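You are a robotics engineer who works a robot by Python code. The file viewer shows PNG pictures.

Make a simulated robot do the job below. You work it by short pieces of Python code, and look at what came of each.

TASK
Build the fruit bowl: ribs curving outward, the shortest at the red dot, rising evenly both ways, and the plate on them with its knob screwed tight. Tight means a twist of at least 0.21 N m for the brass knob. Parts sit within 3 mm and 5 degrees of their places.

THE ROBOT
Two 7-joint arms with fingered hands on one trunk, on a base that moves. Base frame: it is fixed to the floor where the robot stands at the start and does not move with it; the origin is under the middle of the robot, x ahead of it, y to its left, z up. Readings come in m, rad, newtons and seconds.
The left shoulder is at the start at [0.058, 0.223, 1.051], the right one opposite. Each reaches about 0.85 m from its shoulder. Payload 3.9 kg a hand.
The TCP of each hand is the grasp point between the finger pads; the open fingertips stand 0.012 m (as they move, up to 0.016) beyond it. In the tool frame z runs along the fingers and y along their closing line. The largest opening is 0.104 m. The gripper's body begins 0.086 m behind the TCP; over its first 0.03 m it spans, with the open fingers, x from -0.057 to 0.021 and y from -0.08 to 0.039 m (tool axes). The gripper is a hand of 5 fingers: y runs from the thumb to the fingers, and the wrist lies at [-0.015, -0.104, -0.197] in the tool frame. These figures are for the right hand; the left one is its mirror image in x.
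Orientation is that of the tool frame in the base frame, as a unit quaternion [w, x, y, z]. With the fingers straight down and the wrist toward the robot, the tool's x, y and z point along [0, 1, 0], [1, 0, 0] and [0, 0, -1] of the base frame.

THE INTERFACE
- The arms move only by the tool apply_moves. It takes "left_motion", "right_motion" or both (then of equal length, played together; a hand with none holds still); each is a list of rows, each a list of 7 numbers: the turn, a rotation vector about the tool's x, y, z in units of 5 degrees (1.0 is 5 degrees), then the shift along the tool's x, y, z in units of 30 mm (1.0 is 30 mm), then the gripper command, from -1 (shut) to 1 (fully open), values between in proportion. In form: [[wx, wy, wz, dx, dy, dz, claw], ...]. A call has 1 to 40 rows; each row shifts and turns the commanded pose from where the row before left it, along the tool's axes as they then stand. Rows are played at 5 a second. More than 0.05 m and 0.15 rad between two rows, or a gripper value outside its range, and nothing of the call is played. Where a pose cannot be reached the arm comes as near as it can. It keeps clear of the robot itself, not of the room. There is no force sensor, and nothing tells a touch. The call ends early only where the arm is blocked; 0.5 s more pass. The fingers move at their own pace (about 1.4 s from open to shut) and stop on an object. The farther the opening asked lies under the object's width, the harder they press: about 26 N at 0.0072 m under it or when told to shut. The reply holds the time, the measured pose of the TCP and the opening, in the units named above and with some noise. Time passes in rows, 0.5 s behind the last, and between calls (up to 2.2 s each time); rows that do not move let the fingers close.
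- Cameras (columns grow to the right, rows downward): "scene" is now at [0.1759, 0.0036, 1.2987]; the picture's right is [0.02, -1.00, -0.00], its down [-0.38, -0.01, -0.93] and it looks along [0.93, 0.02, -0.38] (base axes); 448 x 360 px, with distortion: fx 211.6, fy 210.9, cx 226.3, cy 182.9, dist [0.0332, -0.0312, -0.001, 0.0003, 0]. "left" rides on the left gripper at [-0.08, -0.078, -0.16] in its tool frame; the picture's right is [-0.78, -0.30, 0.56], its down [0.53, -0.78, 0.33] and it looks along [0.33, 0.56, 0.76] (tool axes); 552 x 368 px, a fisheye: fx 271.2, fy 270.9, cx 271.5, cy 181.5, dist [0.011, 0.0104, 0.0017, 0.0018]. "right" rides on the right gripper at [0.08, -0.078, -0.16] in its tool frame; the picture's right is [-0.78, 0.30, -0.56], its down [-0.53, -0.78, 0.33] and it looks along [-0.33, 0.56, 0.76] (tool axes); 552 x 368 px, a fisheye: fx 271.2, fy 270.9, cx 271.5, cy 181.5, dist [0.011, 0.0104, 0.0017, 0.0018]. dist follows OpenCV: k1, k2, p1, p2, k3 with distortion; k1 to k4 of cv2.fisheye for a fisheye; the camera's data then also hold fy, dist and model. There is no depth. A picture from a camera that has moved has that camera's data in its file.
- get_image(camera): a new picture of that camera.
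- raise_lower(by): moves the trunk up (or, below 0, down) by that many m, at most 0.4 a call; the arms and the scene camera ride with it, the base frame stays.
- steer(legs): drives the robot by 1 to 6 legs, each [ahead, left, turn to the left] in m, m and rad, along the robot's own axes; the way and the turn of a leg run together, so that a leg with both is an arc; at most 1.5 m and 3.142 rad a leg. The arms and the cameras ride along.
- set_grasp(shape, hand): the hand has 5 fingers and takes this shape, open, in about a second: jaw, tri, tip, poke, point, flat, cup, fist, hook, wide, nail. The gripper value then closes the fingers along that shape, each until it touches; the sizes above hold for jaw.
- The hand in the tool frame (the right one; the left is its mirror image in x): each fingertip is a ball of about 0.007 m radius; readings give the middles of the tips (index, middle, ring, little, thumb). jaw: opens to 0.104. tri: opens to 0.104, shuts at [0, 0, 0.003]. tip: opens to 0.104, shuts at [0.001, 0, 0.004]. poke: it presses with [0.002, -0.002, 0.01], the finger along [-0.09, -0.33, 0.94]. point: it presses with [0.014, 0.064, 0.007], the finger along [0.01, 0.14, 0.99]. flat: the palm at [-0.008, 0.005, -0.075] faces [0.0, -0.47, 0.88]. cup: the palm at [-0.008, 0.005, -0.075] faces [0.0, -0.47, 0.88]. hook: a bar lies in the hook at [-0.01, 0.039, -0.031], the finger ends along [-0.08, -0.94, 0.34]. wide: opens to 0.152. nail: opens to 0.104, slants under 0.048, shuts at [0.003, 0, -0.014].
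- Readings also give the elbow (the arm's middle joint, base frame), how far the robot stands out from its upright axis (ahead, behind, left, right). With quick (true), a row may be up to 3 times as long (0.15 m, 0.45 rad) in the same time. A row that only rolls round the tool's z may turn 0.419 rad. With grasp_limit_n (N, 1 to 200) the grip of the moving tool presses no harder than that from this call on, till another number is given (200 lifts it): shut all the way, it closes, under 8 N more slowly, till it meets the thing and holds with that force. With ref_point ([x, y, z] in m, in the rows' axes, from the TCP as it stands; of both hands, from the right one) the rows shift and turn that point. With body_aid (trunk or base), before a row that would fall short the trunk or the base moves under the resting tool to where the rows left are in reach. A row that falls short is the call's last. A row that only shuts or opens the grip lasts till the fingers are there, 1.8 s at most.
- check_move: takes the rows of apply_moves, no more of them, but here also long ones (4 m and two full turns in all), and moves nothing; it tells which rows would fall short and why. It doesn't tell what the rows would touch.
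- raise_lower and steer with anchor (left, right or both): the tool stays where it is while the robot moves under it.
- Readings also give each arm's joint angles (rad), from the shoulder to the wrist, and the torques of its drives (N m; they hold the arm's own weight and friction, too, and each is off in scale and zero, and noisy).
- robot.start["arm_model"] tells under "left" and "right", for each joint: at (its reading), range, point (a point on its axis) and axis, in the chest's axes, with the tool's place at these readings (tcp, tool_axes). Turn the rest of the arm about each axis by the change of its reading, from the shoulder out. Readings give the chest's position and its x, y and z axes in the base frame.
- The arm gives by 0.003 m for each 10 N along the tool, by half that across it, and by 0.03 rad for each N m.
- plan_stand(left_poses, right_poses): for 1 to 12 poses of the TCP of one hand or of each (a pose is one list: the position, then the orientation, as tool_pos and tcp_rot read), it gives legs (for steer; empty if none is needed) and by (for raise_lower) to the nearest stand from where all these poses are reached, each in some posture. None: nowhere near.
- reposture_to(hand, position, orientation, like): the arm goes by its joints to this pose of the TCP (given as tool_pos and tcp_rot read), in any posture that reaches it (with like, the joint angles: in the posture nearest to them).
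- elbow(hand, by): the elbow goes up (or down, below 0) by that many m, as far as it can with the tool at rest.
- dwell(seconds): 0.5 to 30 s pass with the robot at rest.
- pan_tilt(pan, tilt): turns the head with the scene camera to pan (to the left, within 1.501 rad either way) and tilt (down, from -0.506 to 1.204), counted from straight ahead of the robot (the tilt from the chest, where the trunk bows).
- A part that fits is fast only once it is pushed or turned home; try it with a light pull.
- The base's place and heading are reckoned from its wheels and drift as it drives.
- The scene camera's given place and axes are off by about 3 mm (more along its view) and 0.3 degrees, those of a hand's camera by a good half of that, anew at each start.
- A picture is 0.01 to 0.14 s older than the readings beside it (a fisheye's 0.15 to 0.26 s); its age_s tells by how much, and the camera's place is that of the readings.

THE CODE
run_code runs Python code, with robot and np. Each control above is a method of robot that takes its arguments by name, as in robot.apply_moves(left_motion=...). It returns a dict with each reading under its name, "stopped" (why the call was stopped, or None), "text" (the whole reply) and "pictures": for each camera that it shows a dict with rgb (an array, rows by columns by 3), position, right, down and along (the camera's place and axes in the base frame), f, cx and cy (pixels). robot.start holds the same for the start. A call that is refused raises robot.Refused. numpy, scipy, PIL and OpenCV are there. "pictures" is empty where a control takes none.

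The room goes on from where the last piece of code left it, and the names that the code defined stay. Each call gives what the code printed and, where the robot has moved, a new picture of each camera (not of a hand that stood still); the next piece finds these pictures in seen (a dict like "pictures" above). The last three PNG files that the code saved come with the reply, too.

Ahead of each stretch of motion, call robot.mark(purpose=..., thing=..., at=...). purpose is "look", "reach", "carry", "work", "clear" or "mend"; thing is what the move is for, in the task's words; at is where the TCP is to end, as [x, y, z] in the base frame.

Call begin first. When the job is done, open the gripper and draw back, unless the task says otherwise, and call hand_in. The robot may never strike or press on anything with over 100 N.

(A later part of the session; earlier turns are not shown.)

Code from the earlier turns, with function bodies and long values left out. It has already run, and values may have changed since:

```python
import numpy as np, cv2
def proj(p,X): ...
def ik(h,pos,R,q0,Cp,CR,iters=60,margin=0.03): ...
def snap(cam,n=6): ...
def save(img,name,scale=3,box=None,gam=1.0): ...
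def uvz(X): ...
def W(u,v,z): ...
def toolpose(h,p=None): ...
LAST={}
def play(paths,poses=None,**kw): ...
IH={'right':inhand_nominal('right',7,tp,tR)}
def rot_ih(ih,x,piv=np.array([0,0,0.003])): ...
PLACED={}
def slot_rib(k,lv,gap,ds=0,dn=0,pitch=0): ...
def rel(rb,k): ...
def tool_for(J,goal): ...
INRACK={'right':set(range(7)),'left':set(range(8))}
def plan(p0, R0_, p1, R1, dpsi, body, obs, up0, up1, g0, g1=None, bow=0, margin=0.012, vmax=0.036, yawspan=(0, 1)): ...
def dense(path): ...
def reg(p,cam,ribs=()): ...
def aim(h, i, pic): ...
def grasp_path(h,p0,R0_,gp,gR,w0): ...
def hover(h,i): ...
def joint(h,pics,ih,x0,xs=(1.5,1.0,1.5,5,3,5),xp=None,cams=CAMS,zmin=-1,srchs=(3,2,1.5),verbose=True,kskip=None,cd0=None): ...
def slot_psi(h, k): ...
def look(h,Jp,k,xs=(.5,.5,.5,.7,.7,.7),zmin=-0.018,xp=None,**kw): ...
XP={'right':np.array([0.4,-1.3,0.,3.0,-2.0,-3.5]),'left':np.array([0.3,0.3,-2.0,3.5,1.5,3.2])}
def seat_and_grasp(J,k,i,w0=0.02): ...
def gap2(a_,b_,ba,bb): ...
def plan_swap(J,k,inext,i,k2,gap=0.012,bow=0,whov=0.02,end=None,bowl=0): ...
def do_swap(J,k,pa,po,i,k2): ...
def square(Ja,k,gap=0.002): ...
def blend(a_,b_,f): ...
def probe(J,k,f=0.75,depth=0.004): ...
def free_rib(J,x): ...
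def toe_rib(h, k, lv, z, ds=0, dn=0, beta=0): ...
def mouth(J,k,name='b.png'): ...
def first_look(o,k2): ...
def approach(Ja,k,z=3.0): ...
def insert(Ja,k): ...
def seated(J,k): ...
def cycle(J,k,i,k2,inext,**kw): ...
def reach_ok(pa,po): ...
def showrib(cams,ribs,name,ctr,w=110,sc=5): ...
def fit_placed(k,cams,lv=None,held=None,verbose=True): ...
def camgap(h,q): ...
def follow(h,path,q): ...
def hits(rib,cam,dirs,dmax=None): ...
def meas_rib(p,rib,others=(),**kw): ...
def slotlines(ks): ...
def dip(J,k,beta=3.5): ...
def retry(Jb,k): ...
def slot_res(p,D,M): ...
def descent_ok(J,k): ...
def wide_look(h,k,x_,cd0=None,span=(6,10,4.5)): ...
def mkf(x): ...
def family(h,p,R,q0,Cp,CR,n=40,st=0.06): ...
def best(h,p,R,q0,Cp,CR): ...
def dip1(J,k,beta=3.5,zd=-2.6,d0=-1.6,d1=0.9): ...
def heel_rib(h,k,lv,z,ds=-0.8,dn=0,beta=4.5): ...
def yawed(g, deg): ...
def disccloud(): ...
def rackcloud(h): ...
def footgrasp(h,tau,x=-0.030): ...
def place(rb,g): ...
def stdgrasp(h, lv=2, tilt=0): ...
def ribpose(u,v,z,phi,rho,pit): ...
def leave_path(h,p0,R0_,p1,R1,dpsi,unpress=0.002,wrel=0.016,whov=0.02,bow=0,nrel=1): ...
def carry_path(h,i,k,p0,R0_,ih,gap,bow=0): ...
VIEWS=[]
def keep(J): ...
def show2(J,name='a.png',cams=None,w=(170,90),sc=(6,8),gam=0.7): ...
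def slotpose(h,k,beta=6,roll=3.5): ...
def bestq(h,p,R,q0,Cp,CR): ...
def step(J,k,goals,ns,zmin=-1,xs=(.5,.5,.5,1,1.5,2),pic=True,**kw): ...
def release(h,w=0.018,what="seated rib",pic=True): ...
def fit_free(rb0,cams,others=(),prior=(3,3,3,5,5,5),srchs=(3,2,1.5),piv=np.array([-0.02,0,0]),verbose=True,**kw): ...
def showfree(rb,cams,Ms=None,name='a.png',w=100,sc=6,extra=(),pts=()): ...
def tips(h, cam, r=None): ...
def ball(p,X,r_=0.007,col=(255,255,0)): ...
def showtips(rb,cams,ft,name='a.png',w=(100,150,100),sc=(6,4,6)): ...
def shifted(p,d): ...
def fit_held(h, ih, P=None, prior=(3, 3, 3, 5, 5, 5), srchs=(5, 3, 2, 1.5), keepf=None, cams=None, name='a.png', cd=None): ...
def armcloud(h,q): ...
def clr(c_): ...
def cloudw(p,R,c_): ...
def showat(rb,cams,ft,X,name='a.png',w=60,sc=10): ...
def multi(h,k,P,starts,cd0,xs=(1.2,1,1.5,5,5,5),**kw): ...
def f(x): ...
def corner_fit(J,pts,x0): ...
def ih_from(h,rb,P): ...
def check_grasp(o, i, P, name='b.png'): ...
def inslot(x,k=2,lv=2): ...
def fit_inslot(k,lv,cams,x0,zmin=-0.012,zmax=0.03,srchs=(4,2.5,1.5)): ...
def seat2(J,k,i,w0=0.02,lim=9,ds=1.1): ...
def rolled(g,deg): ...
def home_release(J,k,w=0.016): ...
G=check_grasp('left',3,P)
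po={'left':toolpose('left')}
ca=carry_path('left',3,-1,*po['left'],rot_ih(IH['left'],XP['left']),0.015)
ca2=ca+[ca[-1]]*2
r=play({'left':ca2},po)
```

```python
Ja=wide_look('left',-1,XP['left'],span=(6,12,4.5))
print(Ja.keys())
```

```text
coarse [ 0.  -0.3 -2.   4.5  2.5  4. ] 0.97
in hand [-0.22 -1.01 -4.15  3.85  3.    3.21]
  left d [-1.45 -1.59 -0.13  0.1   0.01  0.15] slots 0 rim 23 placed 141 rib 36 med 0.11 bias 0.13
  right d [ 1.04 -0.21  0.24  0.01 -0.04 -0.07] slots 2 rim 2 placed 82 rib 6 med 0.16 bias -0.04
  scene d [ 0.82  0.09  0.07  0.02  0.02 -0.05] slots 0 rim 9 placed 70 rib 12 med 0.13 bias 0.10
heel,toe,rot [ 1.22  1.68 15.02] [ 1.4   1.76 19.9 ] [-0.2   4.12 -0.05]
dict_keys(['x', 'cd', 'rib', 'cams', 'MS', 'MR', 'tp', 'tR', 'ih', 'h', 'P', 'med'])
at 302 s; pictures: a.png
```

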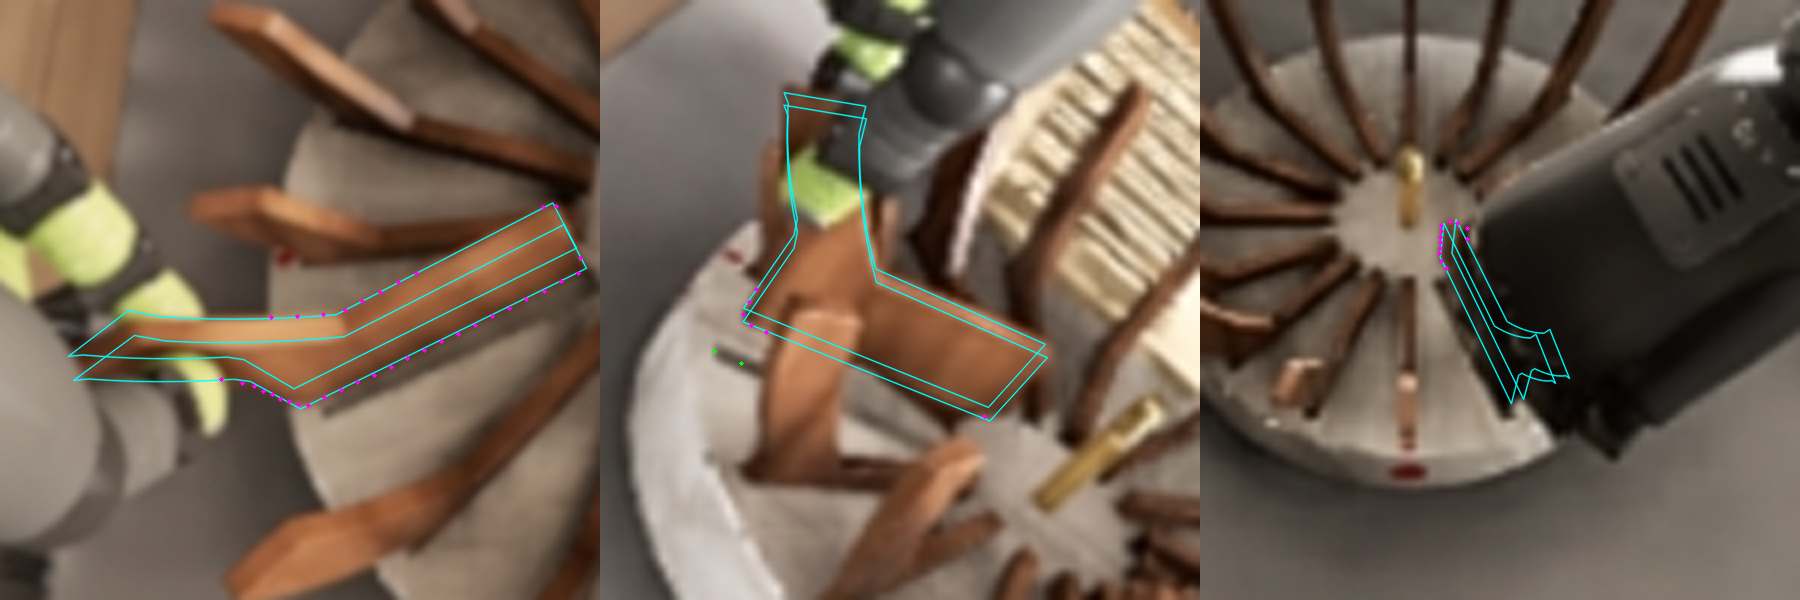

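```python
am=robot.start['arm_model']['left']
try:
    print([j['range'] for j in am['joints']])
except Exception as ex: print(am)
r=LAST['r']
q=np.array(r['left_joint angles']); Cp=np.array(r['chest position']); CR=np.array(r['chest axes']).T
for g in [Ja['rib'],heel_rib('left',-1,1,2.2,-1.0,0,5),heel_rib('left',-1,1,-3,-1.0,0,5.5),heel_rib('left',-1,1,-8.5,0.8,0,3.2),slot_rib(-1,1,-0.016)]:
    p_,R_=tool_for(Ja,g)
    print(uvz(p_).round(4), rel(g,-1), ik('left',p_,R_,q,Cp,CR))
```

```text
{'at': [1.35246, 1.11265, -0.32027, 2.08375, 1.33867, -1.982, 0.65869], 'range': [[-1.15192, 2.96706], [-0.40143, 2.56563], [-2.56563, 2.56563], [0.03491, 2.51327], [-2.86234, 2.86234], [-2.00713, 2.00713], [-3.00197, 3.00197]], 'point': [[0.0383, 0.1522, 0.0006], [0.0383, 0.2217, 0.0007], [0.0808, 0.3099, -0.0085], [0.1894, 0.5128, -0.0128], [0.2216, 0.4727, 0.0716], [0.264, 0.357, 0.2362], [0.304, 0.3571, 0.1985]], 'axis': [[0.0002, -1.0, -0.0012], [0.2151, -0.0012, 0.9766], [-0.4317, -0.8971, 0.0941], [0.7637, -0.419, -0.4911], [-0.2064, 0.5624, -0.8007], [-0.4197, -0.7901, -0.4468], [-0.7278, -0.0013, 0.6858]], 'slides': [False, False, False, False, False, False, False], 'tcp': [0.4002, 0.3423, 0.0594], 'tool_axes': [[-0.0002, 1.0, 0.0016], [0.9857, -0.0001, 0.1685], [0.1685, 0.0016, -0.9857]]}
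[-0.1042 -0.0425  0.873 ] (array([ 1.22,  1.68, 15.02]), array([ 1.4 ,  1.76, 19.9 ]), array([-0.2 ,  4.12, -0.05])) (array([ 2.0334, -0.224 , -1.8385,  1.4386,  2.121 , -1.9771, -2.6435]), True)
[-0.1036 -0.0403  0.8601] (array([-1. , -0. ,  2.2]), array([-0.74,  0.  ,  8.12]), array([-0.,  5., -0.])) (array([ 2.0003, -0.2206, -1.844 ,  1.4529,  2.083 , -1.967 , -2.6206]), True)
[-0.104  -0.0405  0.8548] (array([-1., -0., -3.]), array([-0.69, -0.  ,  3.51]), array([-0. ,  5.5,  0. ])) (array([ 1.9937, -0.2259, -1.8533,  1.4557,  2.0746, -1.9579, -2.6127]), True)
[-0.1038 -0.0404  0.8497] (array([ 0.8,  0. , -8.5]), array([ 0.91, -0.  , -4.71]), array([0. , 3.2, 0. ])) (array([ 1.9745, -0.2159, -1.8522,  1.4428,  2.0774, -1.9556, -2.6426]), True)
[-0.1005 -0.0391  0.8426] (array([  0.,   0., -16.]), array([  0.,   0., -16.]), array([0., 0., 0.])) (array([ 1.9472, -0.1996, -1.8529,  1.4173,  2.0769, -1.9561, -2.6948]), True)
at 302 s; pictures: none, as the robot has not moved
```

```python
robot.mark(purpose='carry',thing='last rib over its slot (free the wrist from its limit)',at=list(map(float,Ja['tp'])))
r=robot.elbow(hand='left',by=0.035); LAST['r']=r
print(r['left_joint angles'],r['stopped'])
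Jb=look('left',Ja,-1,xs=(0.5,0.5,0.5,0.7,1,1.2))
show2(Jb)
```

```text
[2.107, -0.26, -1.929, 1.429, 2.201, -1.895, -2.697] None
in hand [-0.33 -1.25 -4.23  4.13  2.75  3.02]
  left d [-0.2  -2.14 -0.17  0.07 -0.06  0.12] slots 0 rim 23 placed 145 rib 16 med 0.12 bias 0.22
  right d [-0.72  1.95  0.62  0.01 -0.09  0.05] slots 0 rim 2 placed 79 rib 1 med 0.37 bias 0.05
  scene d [ 0.92  0.11 -0.09  0.02  0.05 -0.06] slots 0 rim 11 placed 73 rib 8 med 0.20 bias 0.11
heel,toe,rot [ 1.19  2.18 15.05] [ 1.38  1.88 20.15] [0.1  4.31 0.25]
at 303 s; pictures: scene, a.png
```

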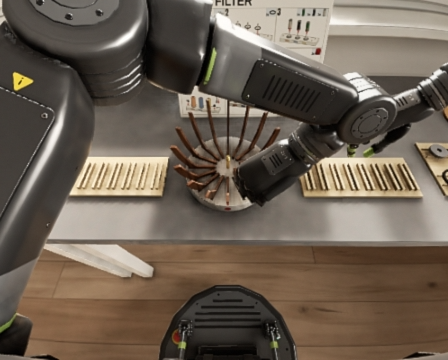

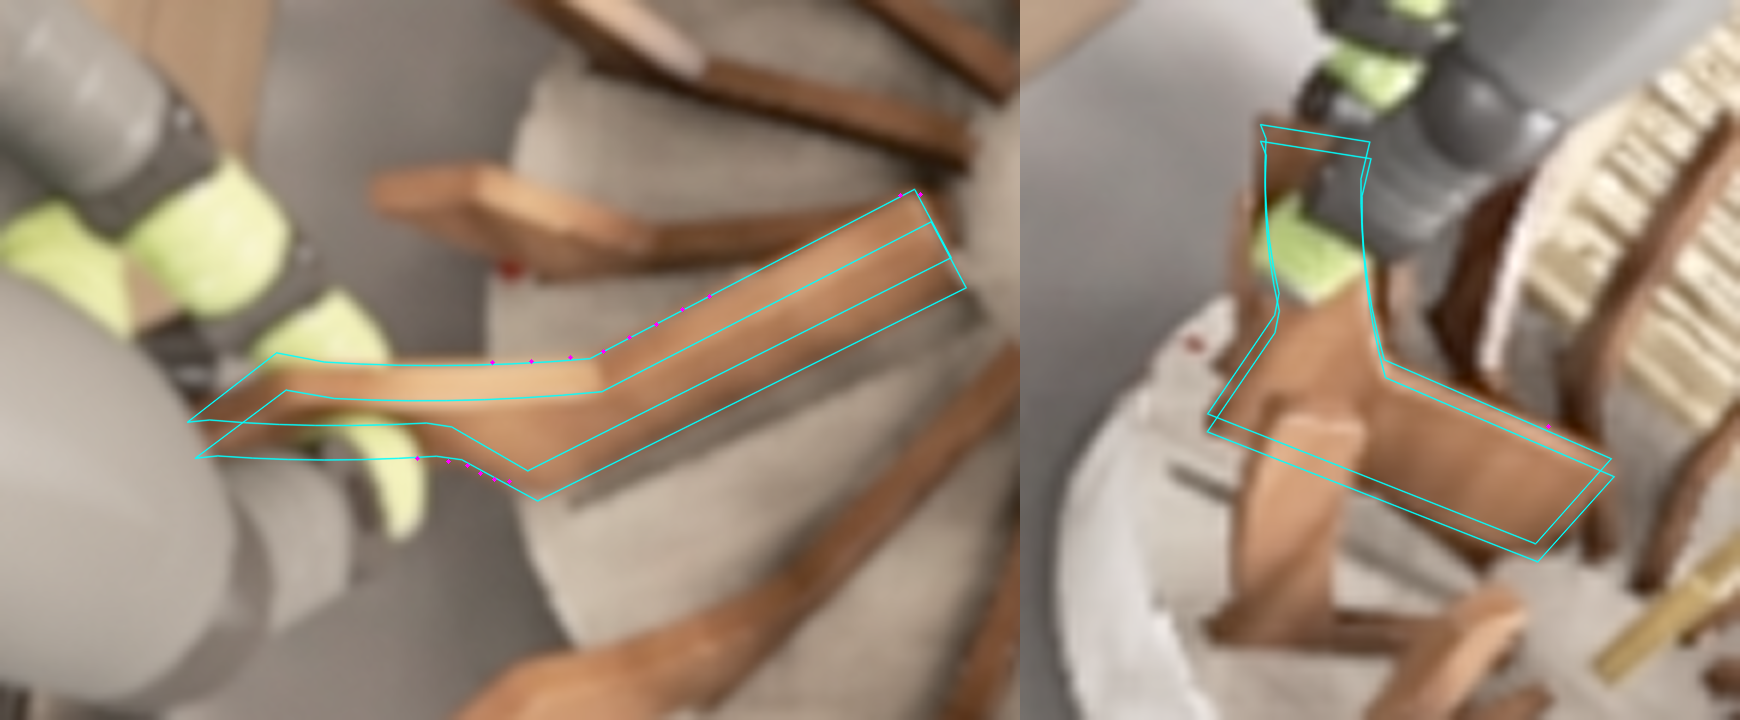

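```python
k=-1;h='left';lv=1
g1=heel_rib(h,k,lv,8,-0.6,0,4.8)
g2=heel_rib(h,k,lv,2.2,-1.0,0,5)
robot.mark(purpose='carry',thing='last rib into its slot',at=list(map(float,tool_for(Jb,slot_rib(k,lv,-0.016))[0])))
J1=step(Jb,k,[g1,g2],[2,2],zmin=-0.02,xs=(.4,.4,.4,.7,1,1.5))
print(LAST['r']['left_joint angles'])
```

```text
left at [-105.3  -40.1  860.6] off mm [-0.33 -0.43  0.47] deg [-0.42  0.13 -0.29] w 0.0029
heel,toe,rot [-0.83 -0.26  3.16] [-0.56 -2.12  8.92] [0.13 4.86 1.57]
in hand [-0.37 -0.99 -4.24  3.87  2.66  1.21] change [-0.   0.3 -0.  -0.3 -0.1 -1.8] [2.039, -0.232, -1.869, 1.457, 2.121, -1.941, -2.641] {'left': (18, 0.08), 'right': (5, 0.08), 'scene': (10, 0.14)}
[2.039, -0.232, -1.869, 1.457, 2.121, -1.941, -2.641]
at 305 s; pictures: scene, left, a.png, b.png
```

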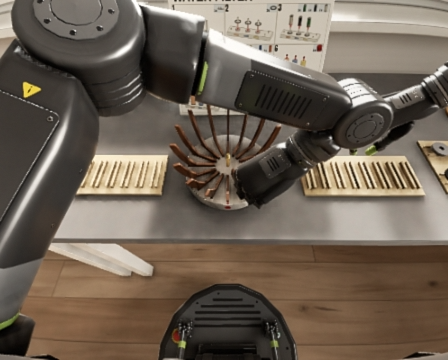

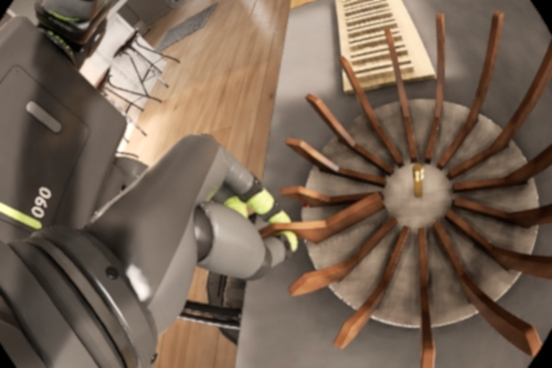

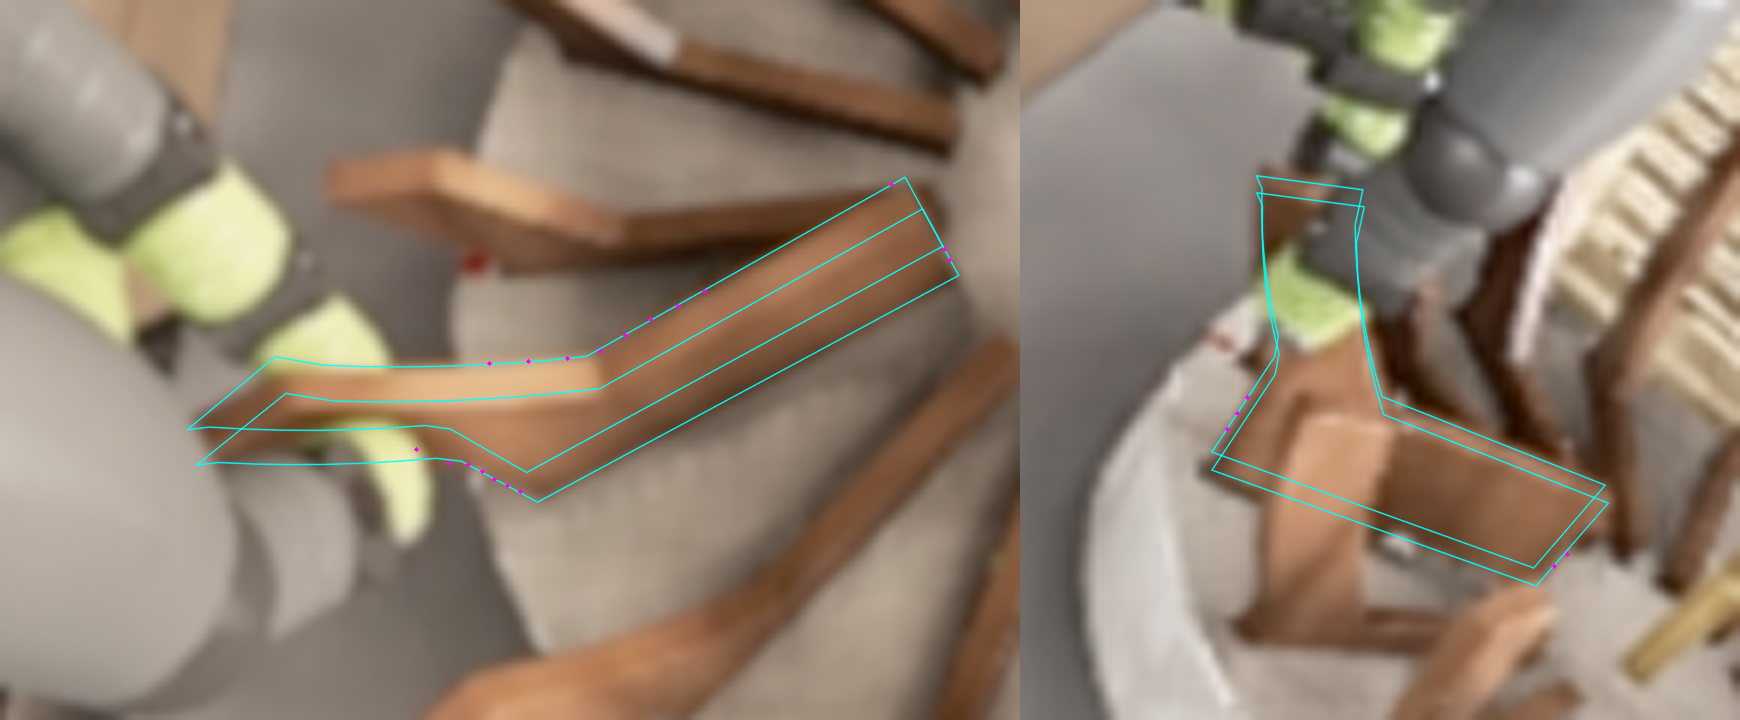

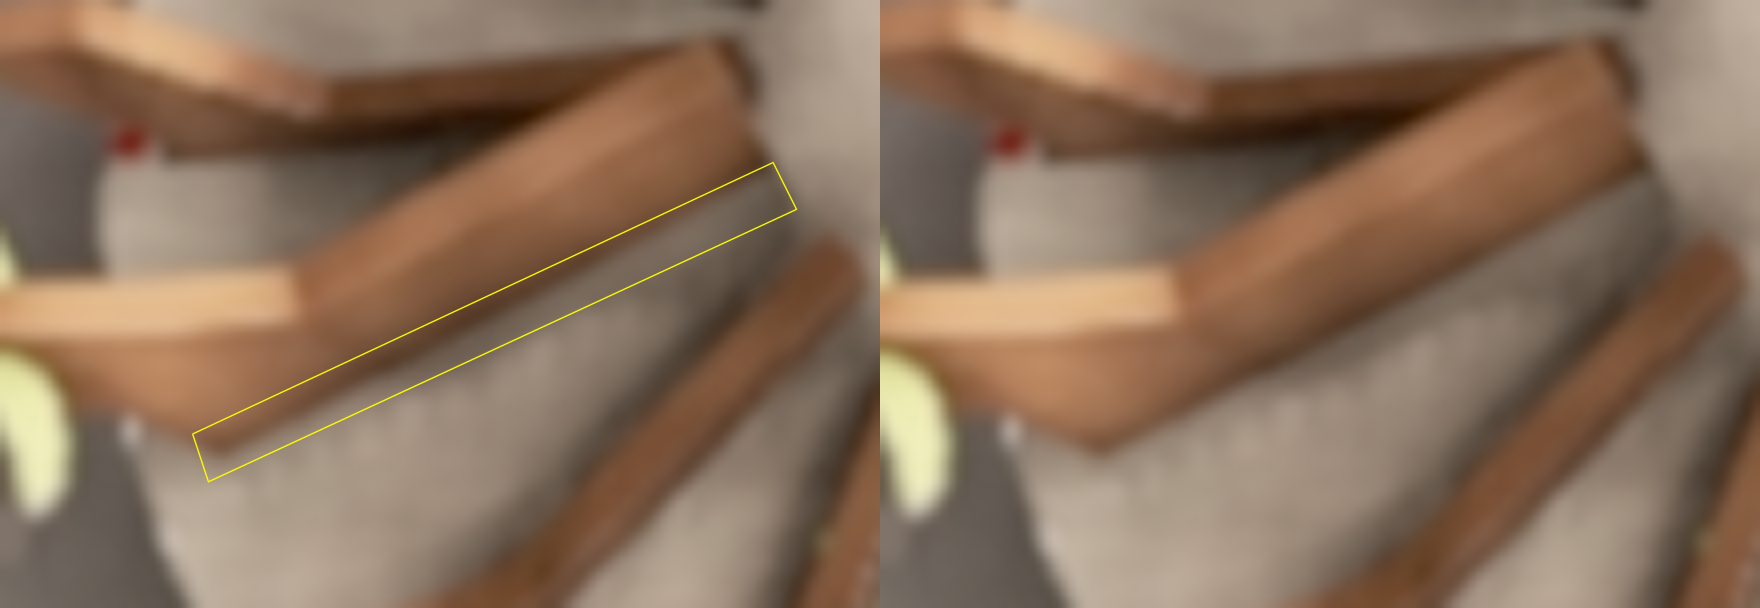

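```python
J1b=look('left',Jb,-1,xs=(0.7,0.7,0.7,1.5,1.5,2),zmin=-1)
show2(J1b)
J1c=look('left',Ja,-1,xs=(0.7,0.7,0.7,1.5,1.5,2),zmin=-1)
```

```text
in hand [-0.43 -0.68 -3.68  4.2   2.7   1.52]
  left d [ 0.08 -1.71  0.15  0.15 -0.05  0.15] slots 0 rim 21 placed 143 rib 37 med 0.06 bias 0.05
  right d [-0.83 -0.   -0.32  0.   -0.01  0.02] slots 0 rim 4 placed 72 rib 14 med 0.20 bias -0.04
  scene d [ 0.83 -0.13  0.1   0.02  0.01 -0.02] slots 0 rim 9 placed 76 rib 14 med 0.12 bias 0.06
heel,toe,rot [-0.94 -0.32  2.46] [-0.69 -1.8   8.17] [0.45 4.83 1.23]
in hand [-0.39 -0.63 -3.6   4.17  2.63  1.61]
  left d [ 0.07 -1.7   0.18  0.16 -0.05  0.15] slots 0 rim 22 placed 148 rib 35 med 0.09 bias 0.09
  right d [-0.83 -0.02 -0.32 -0.   -0.01  0.01] slots 0 rim 4 placed 72 rib 14 med 0.20 bias -0.05
  scene d [ 0.83 -0.14  0.1   0.02  0.01 -0.01] slots 0 rim 9 placed 76 rib 14 med 0.12 bias 0.06
heel,toe,rot [-0.97 -0.39  2.42] [-0.7  -1.78  8.21] [0.4  4.9  1.15]
at 305 s; pictures: a.png
```

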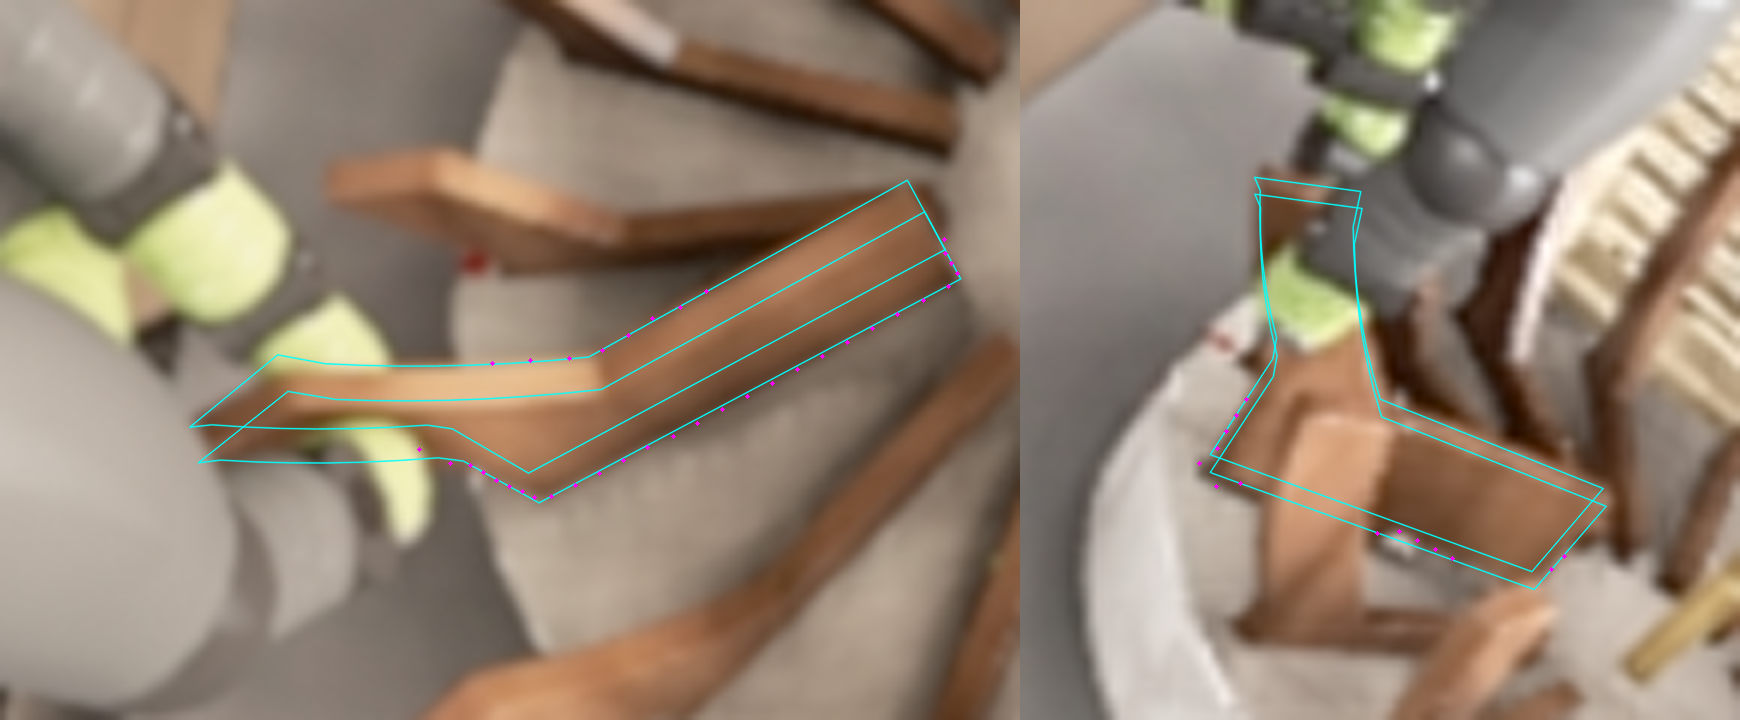

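```python
from PIL import Image
ims=[]
for J_ in (Ja,Jb,J1b):
    a_=J_['cams']['left']['rgb'] if 'rgb' in J_['cams']['left'] else None
    a_=np.clip(a_,0,255).astype(np.uint8)[175:265,250:410]
    im=np.array(Image.fromarray(a_).resize((160*7,90*7),Image.BICUBIC))
    for xx in range(0,160*7,70): im[::6,xx]=(0,255,255)
    for yy in range(0,90*7,70): im[yy,::6]=(0,255,255)
    ims.append(im)
Image.fromarray(np.vstack([ims[0],ims[2]])).save('a.png')
```

```text
at 305 s; pictures: a.png
```

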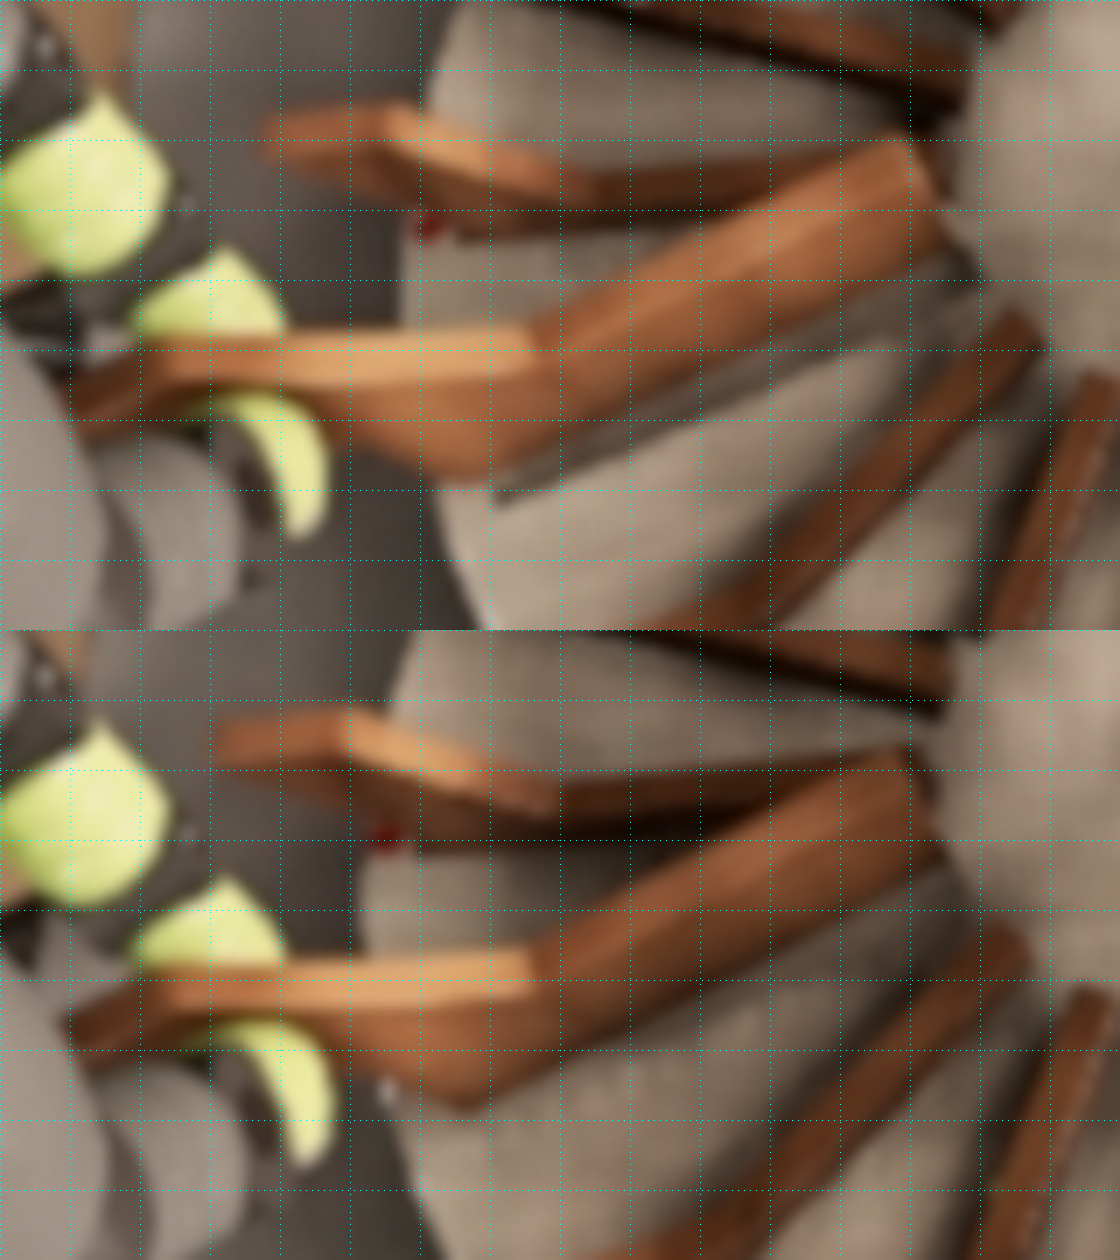

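```python
g1=heel_rib(h,k,lv,1.5,-1.0,0,5.2)
g2=heel_rib(h,k,lv,-3,-1.0,0,5.5)
J2=step(J1b,k,[g1,g2],[1,2],zmin=-0.02,xs=(.4,.4,.4,.7,1,1.5))
print(LAST['r']['left_joint angles'])
```

```text
left at [-103.6  -40.8  854.8] off mm [ 1.91 -0.09 -0.19] deg [ 0.39 -0.13  0.27] w 0.0029
heel,toe,rot [-1.7  -0.08 -2.63] [-1.35  0.18  4.29] [ 0.27  5.84 -0.23]
in hand [-0.55 -0.83 -3.85  4.81  2.56  1.89] change [-0.1 -0.2 -0.2  0.6 -0.1  0.4] [1.976, -0.237, -1.836, 1.449, 2.056, -1.99, -2.618] {'left': (16, 0.1), 'right': (8, 0.1), 'scene': (9, 0.1)}
[1.976, -0.237, -1.836, 1.449, 2.056, -1.99, -2.618]
at 307 s; pictures: scene, left, a.png, b.png
```

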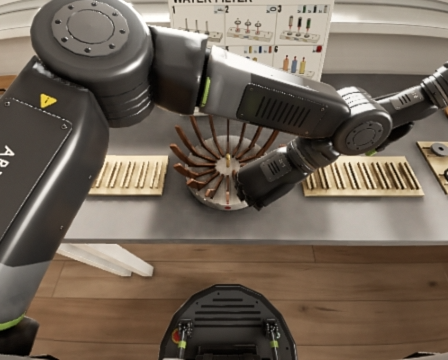

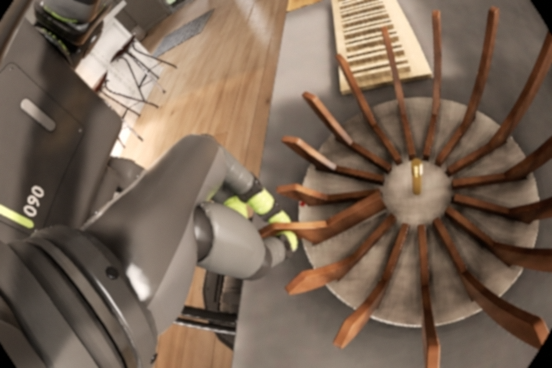

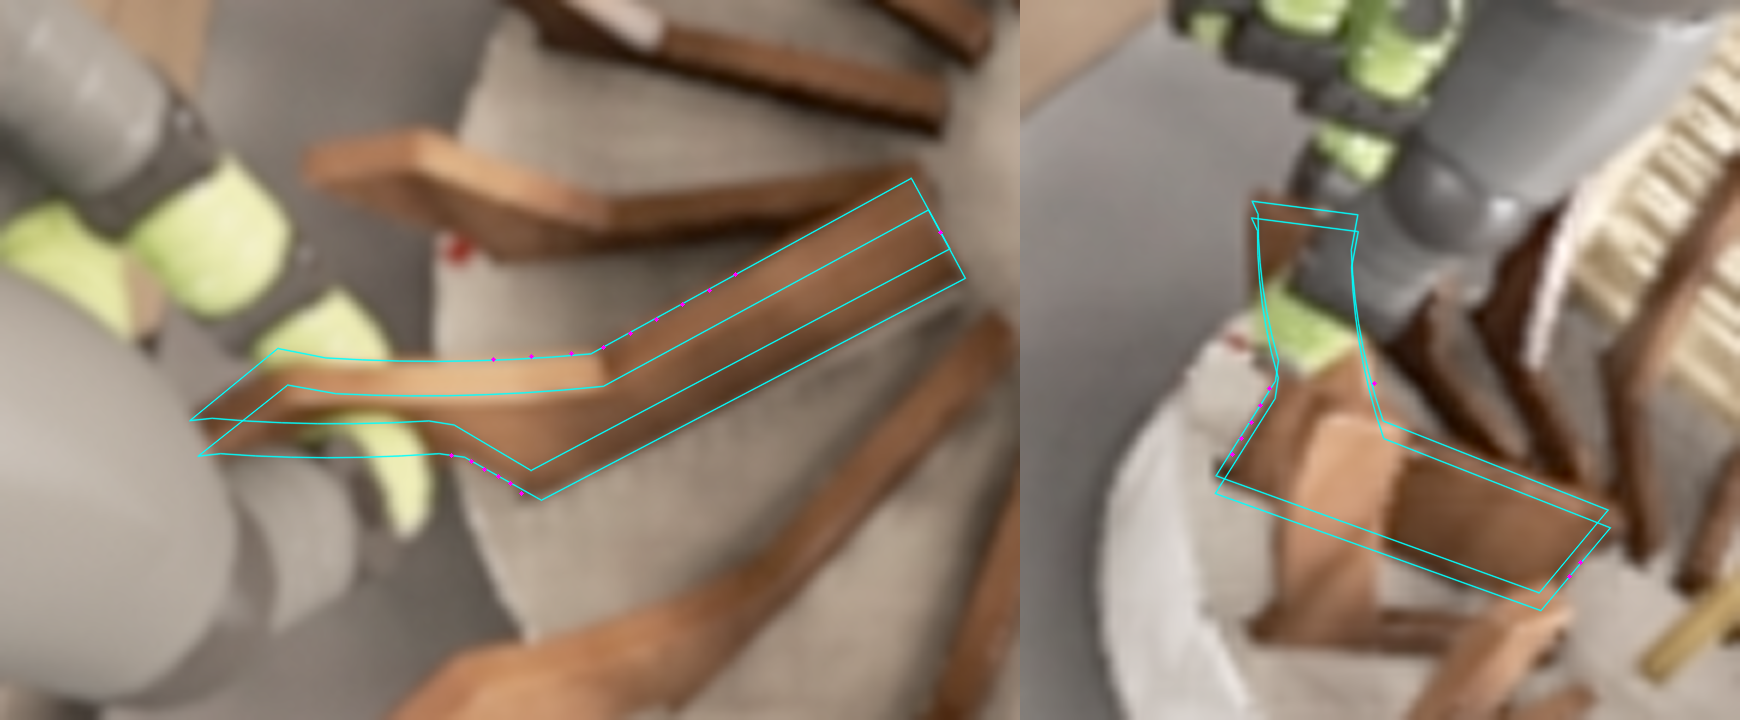

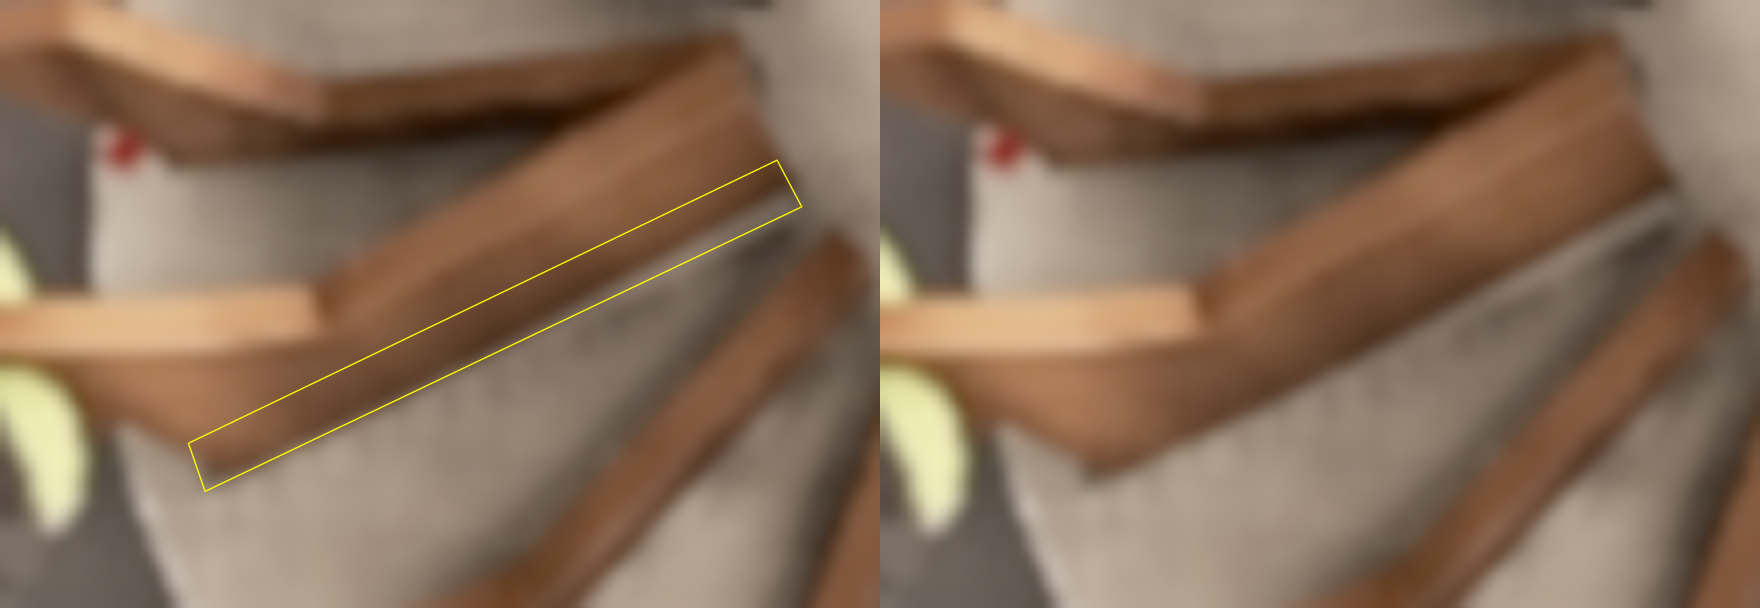

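```python
g1=heel_rib(h,k,lv,-5,0.5,0,5.0)
g2=heel_rib(h,k,lv,-8.5,0.8,0,3.2)
J3=step(J2,k,[g1,g2],[1,2],zmin=-0.012,xs=(.5,.5,.6,1,1.5,1.5))
print(LAST['r']['left_joint angles'])
```

```text
left at [-104.6  -40.9  849.2] off mm [-0.91  0.31 -0.32] deg [-0.13 -0.28 -0.2 ] w 0.0029
heel,toe,rot [-0.16  0.35 -8.94] [-0.01  0.01 -4.55] [0.11 3.7  0.28]
in hand [-0.29 -0.68 -3.7   4.69  2.29  1.44] change [ 0.3  0.2  0.1 -0.1 -0.3 -0.4] [1.953, -0.229, -1.831, 1.431, 2.058, -1.99, -2.651] {'left': (17, 0.1), 'right': (7, 0.13), 'scene': (6, 0.14)}
[1.953, -0.229, -1.831, 1.431, 2.058, -1.99, -2.651]
at 308 s; pictures: scene, left, a.png, b.png
```

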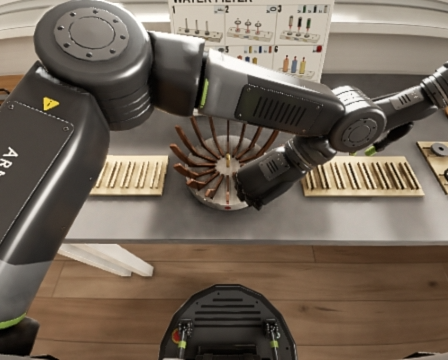

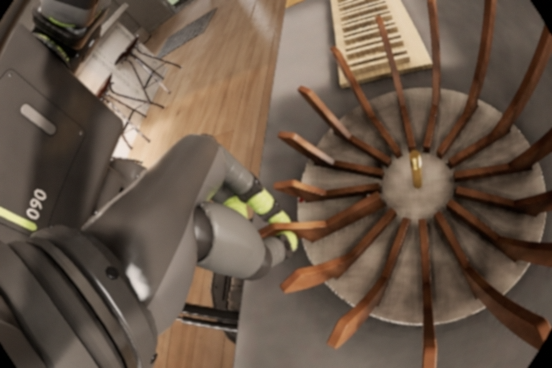

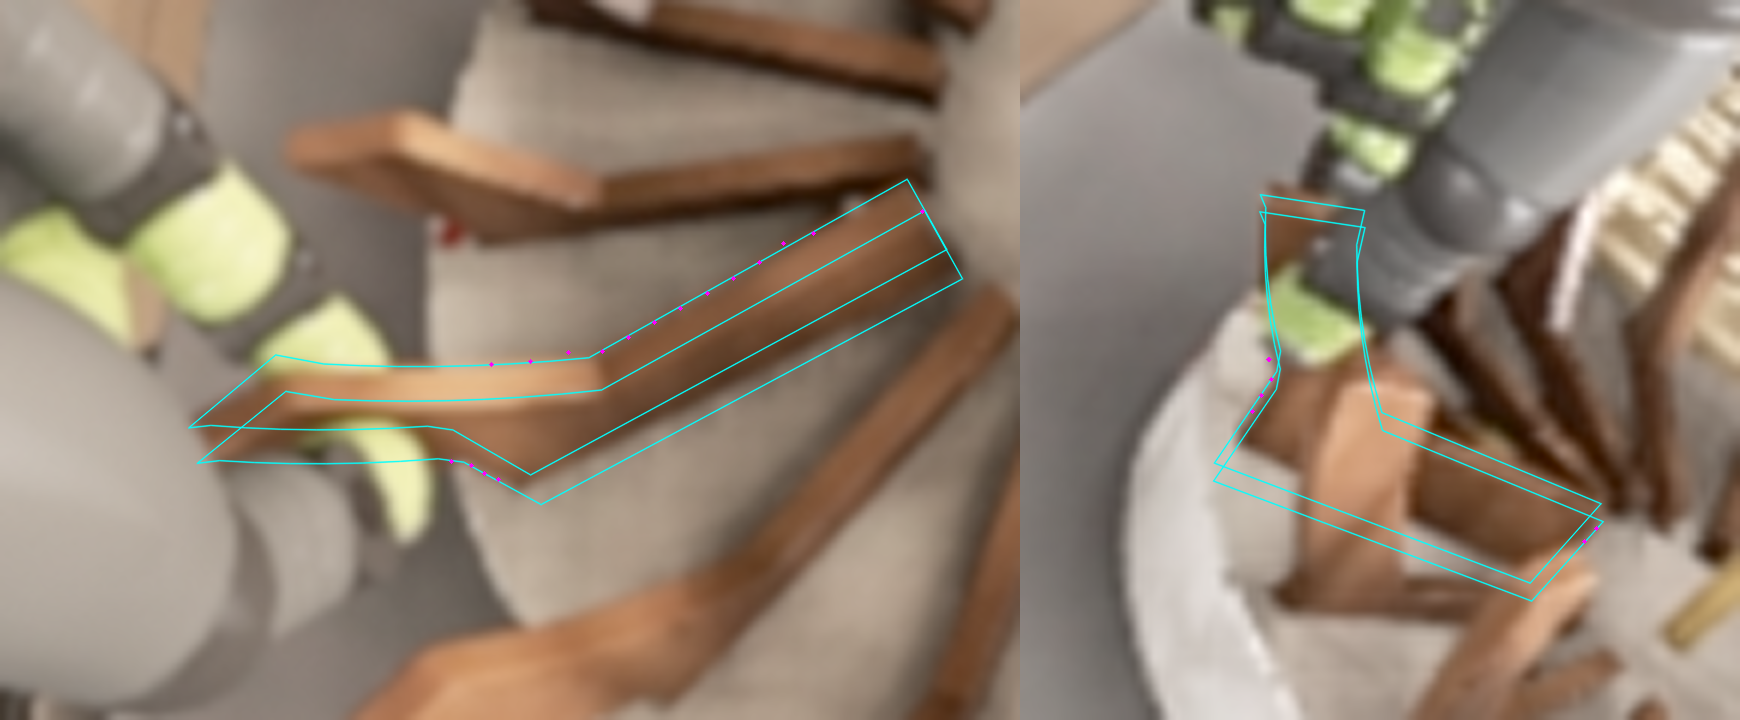

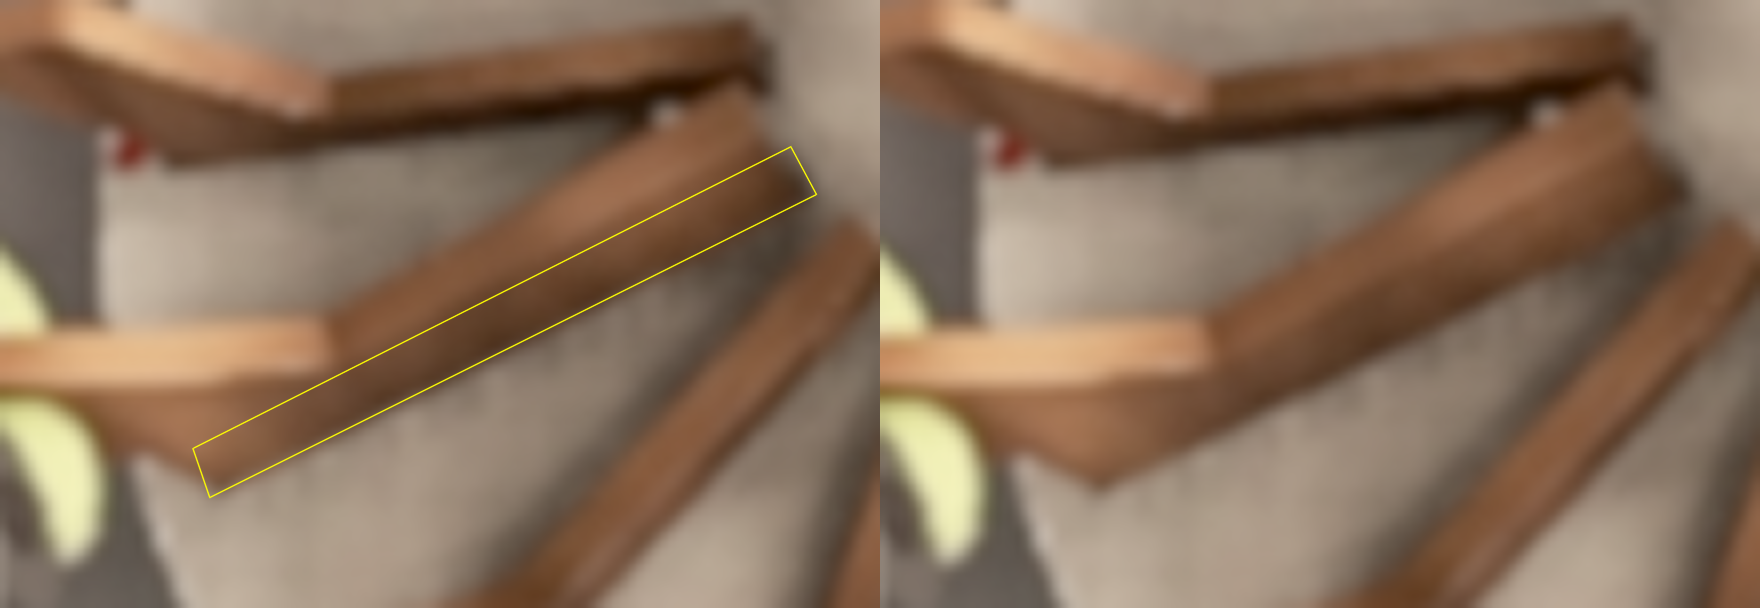

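```python
out=home_release(J3,-1)
print(LAST['r']['left_joint angles'], sorted(PLACED))
```

```text
left at [-102.3  -39.5  842.4] off mm [-0.23 -0.4   1.93] deg [0.13 0.25 0.27] w 0.0029
310.3 [0.0004, 0.015, 0.0037] [0.0001, -0.0165, 0.003] 0.0164
placed -1 shift [-1.1 -0.1 -0.1] turn [ 1.4 -0.1 -0. ] [34, 8] med 0.17
tips in rib frame [[  7.9 -15.6  23. ]
 [  6.7  15.8  20.5]]
[1.902, -0.201, -1.812, 1.408, 2.039, -2.002, -2.7] [-7, -6, -5, -4, -3, -2, -1, 0, 1, 2, 3, 4, 5, 6, 7, 8]
at 310 s; pictures: scene, left, a.png
```

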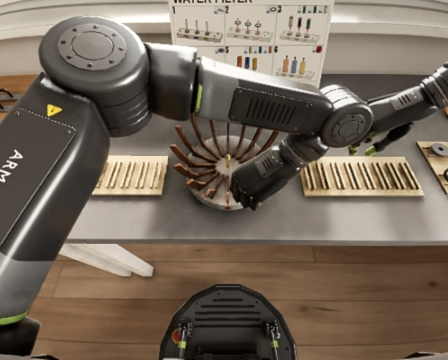

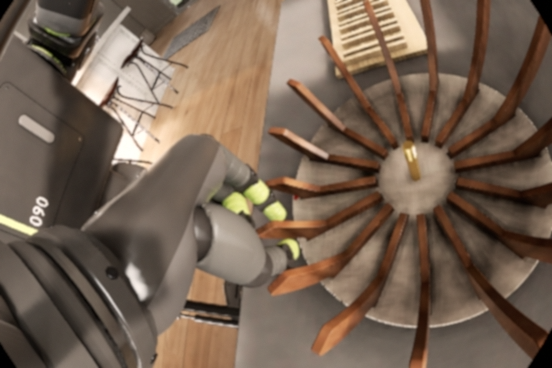

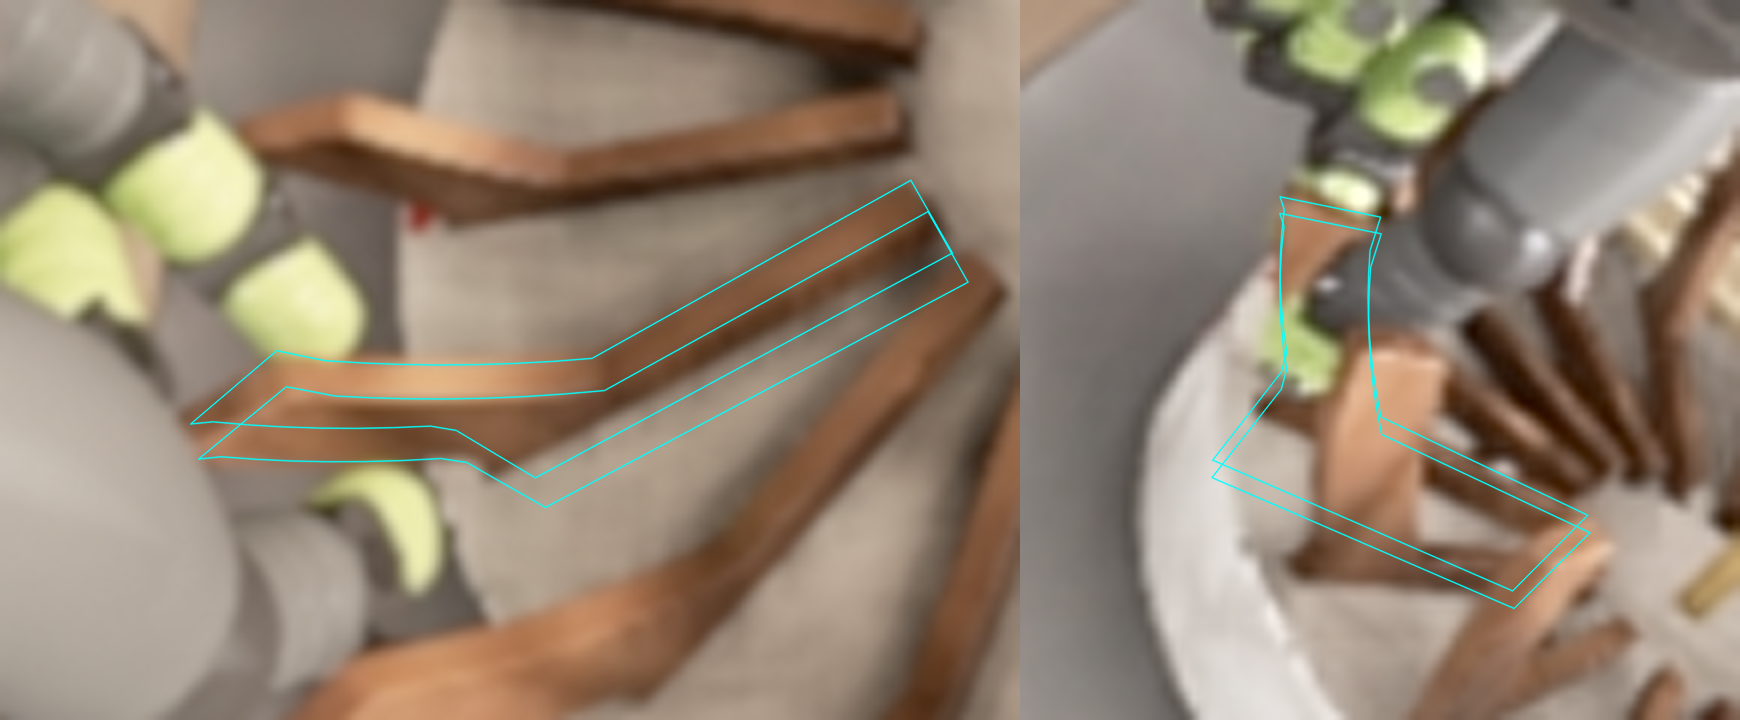

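```python
print(len(VIEWS), type(VIEWS[0]))
v0=VIEWS[0]
print(v0.keys() if isinstance(v0,dict) else [type(a_) for a_ in v0])
PLg=np.array([1.105,-0.561,0.785])
for i_,v_ in enumerate(VIEWS):
    pv=v_ if isinstance(v_,dict) and 'rgb' in v_ else (v_[1] if not isinstance(v_,dict) else None)
    if pv is None: print(i_,v_.keys()); break
    uv=proj(pv,PLg); uk=proj(pv,W(0.16,-0.45,0.79))
    print(i_,pv['rgb'].shape,uvz(pv['position']).round(3),np.round(uv),np.round(uk))
pr=snap('right'); save(pr['rgb'],'a.png',3)
```

```text
12 <class 'dict'>
dict_keys(['position', 'right', 'down', 'along', 'f', 'cx', 'cy', 'fy', 'dist', 'model', 'rgb', 'cam'])
0 (368, 552, 3) [-0.101  0.015  1.044] [379.  61.] [330.  73.]
1 (368, 552, 3) [-0.052  0.408  1.038] [166.  21.] [180.  33.]
2 (360, 448, 3) [-0.27   0.005  1.242] [474. 122.] [386. 138.]
3 (368, 552, 3) [-0.119  0.004  1.031] [411.  80.] [360.  85.]
4 (368, 552, 3) [-0.051  0.409  1.038] [166.  21.] [181.  34.]
5 (360, 448, 3) [-0.319  0.004  1.244] [465. 112.] [379. 126.]
6 (368, 552, 3) [-0.093 -0.023  1.055] [927. 180.] [773. 167.]
7 (368, 552, 3) [-0.067 -0.356  1.019] [258. 636.] [292. 439.]
8 (360, 448, 3) [-0.318  0.     1.242] [466. 111.] [379. 125.]
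9 (368, 552, 3) [-0.077 -0.066  1.04 ] [1033.  474.] [832. 355.]
10 (368, 552, 3) [-0.097 -0.369  1.044] [269. 611.] [301. 424.]
11 (360, 448, 3) [-0.319 -0.001  1.242] [466. 111.] [379. 125.]
at 310 s; pictures: a.png
```

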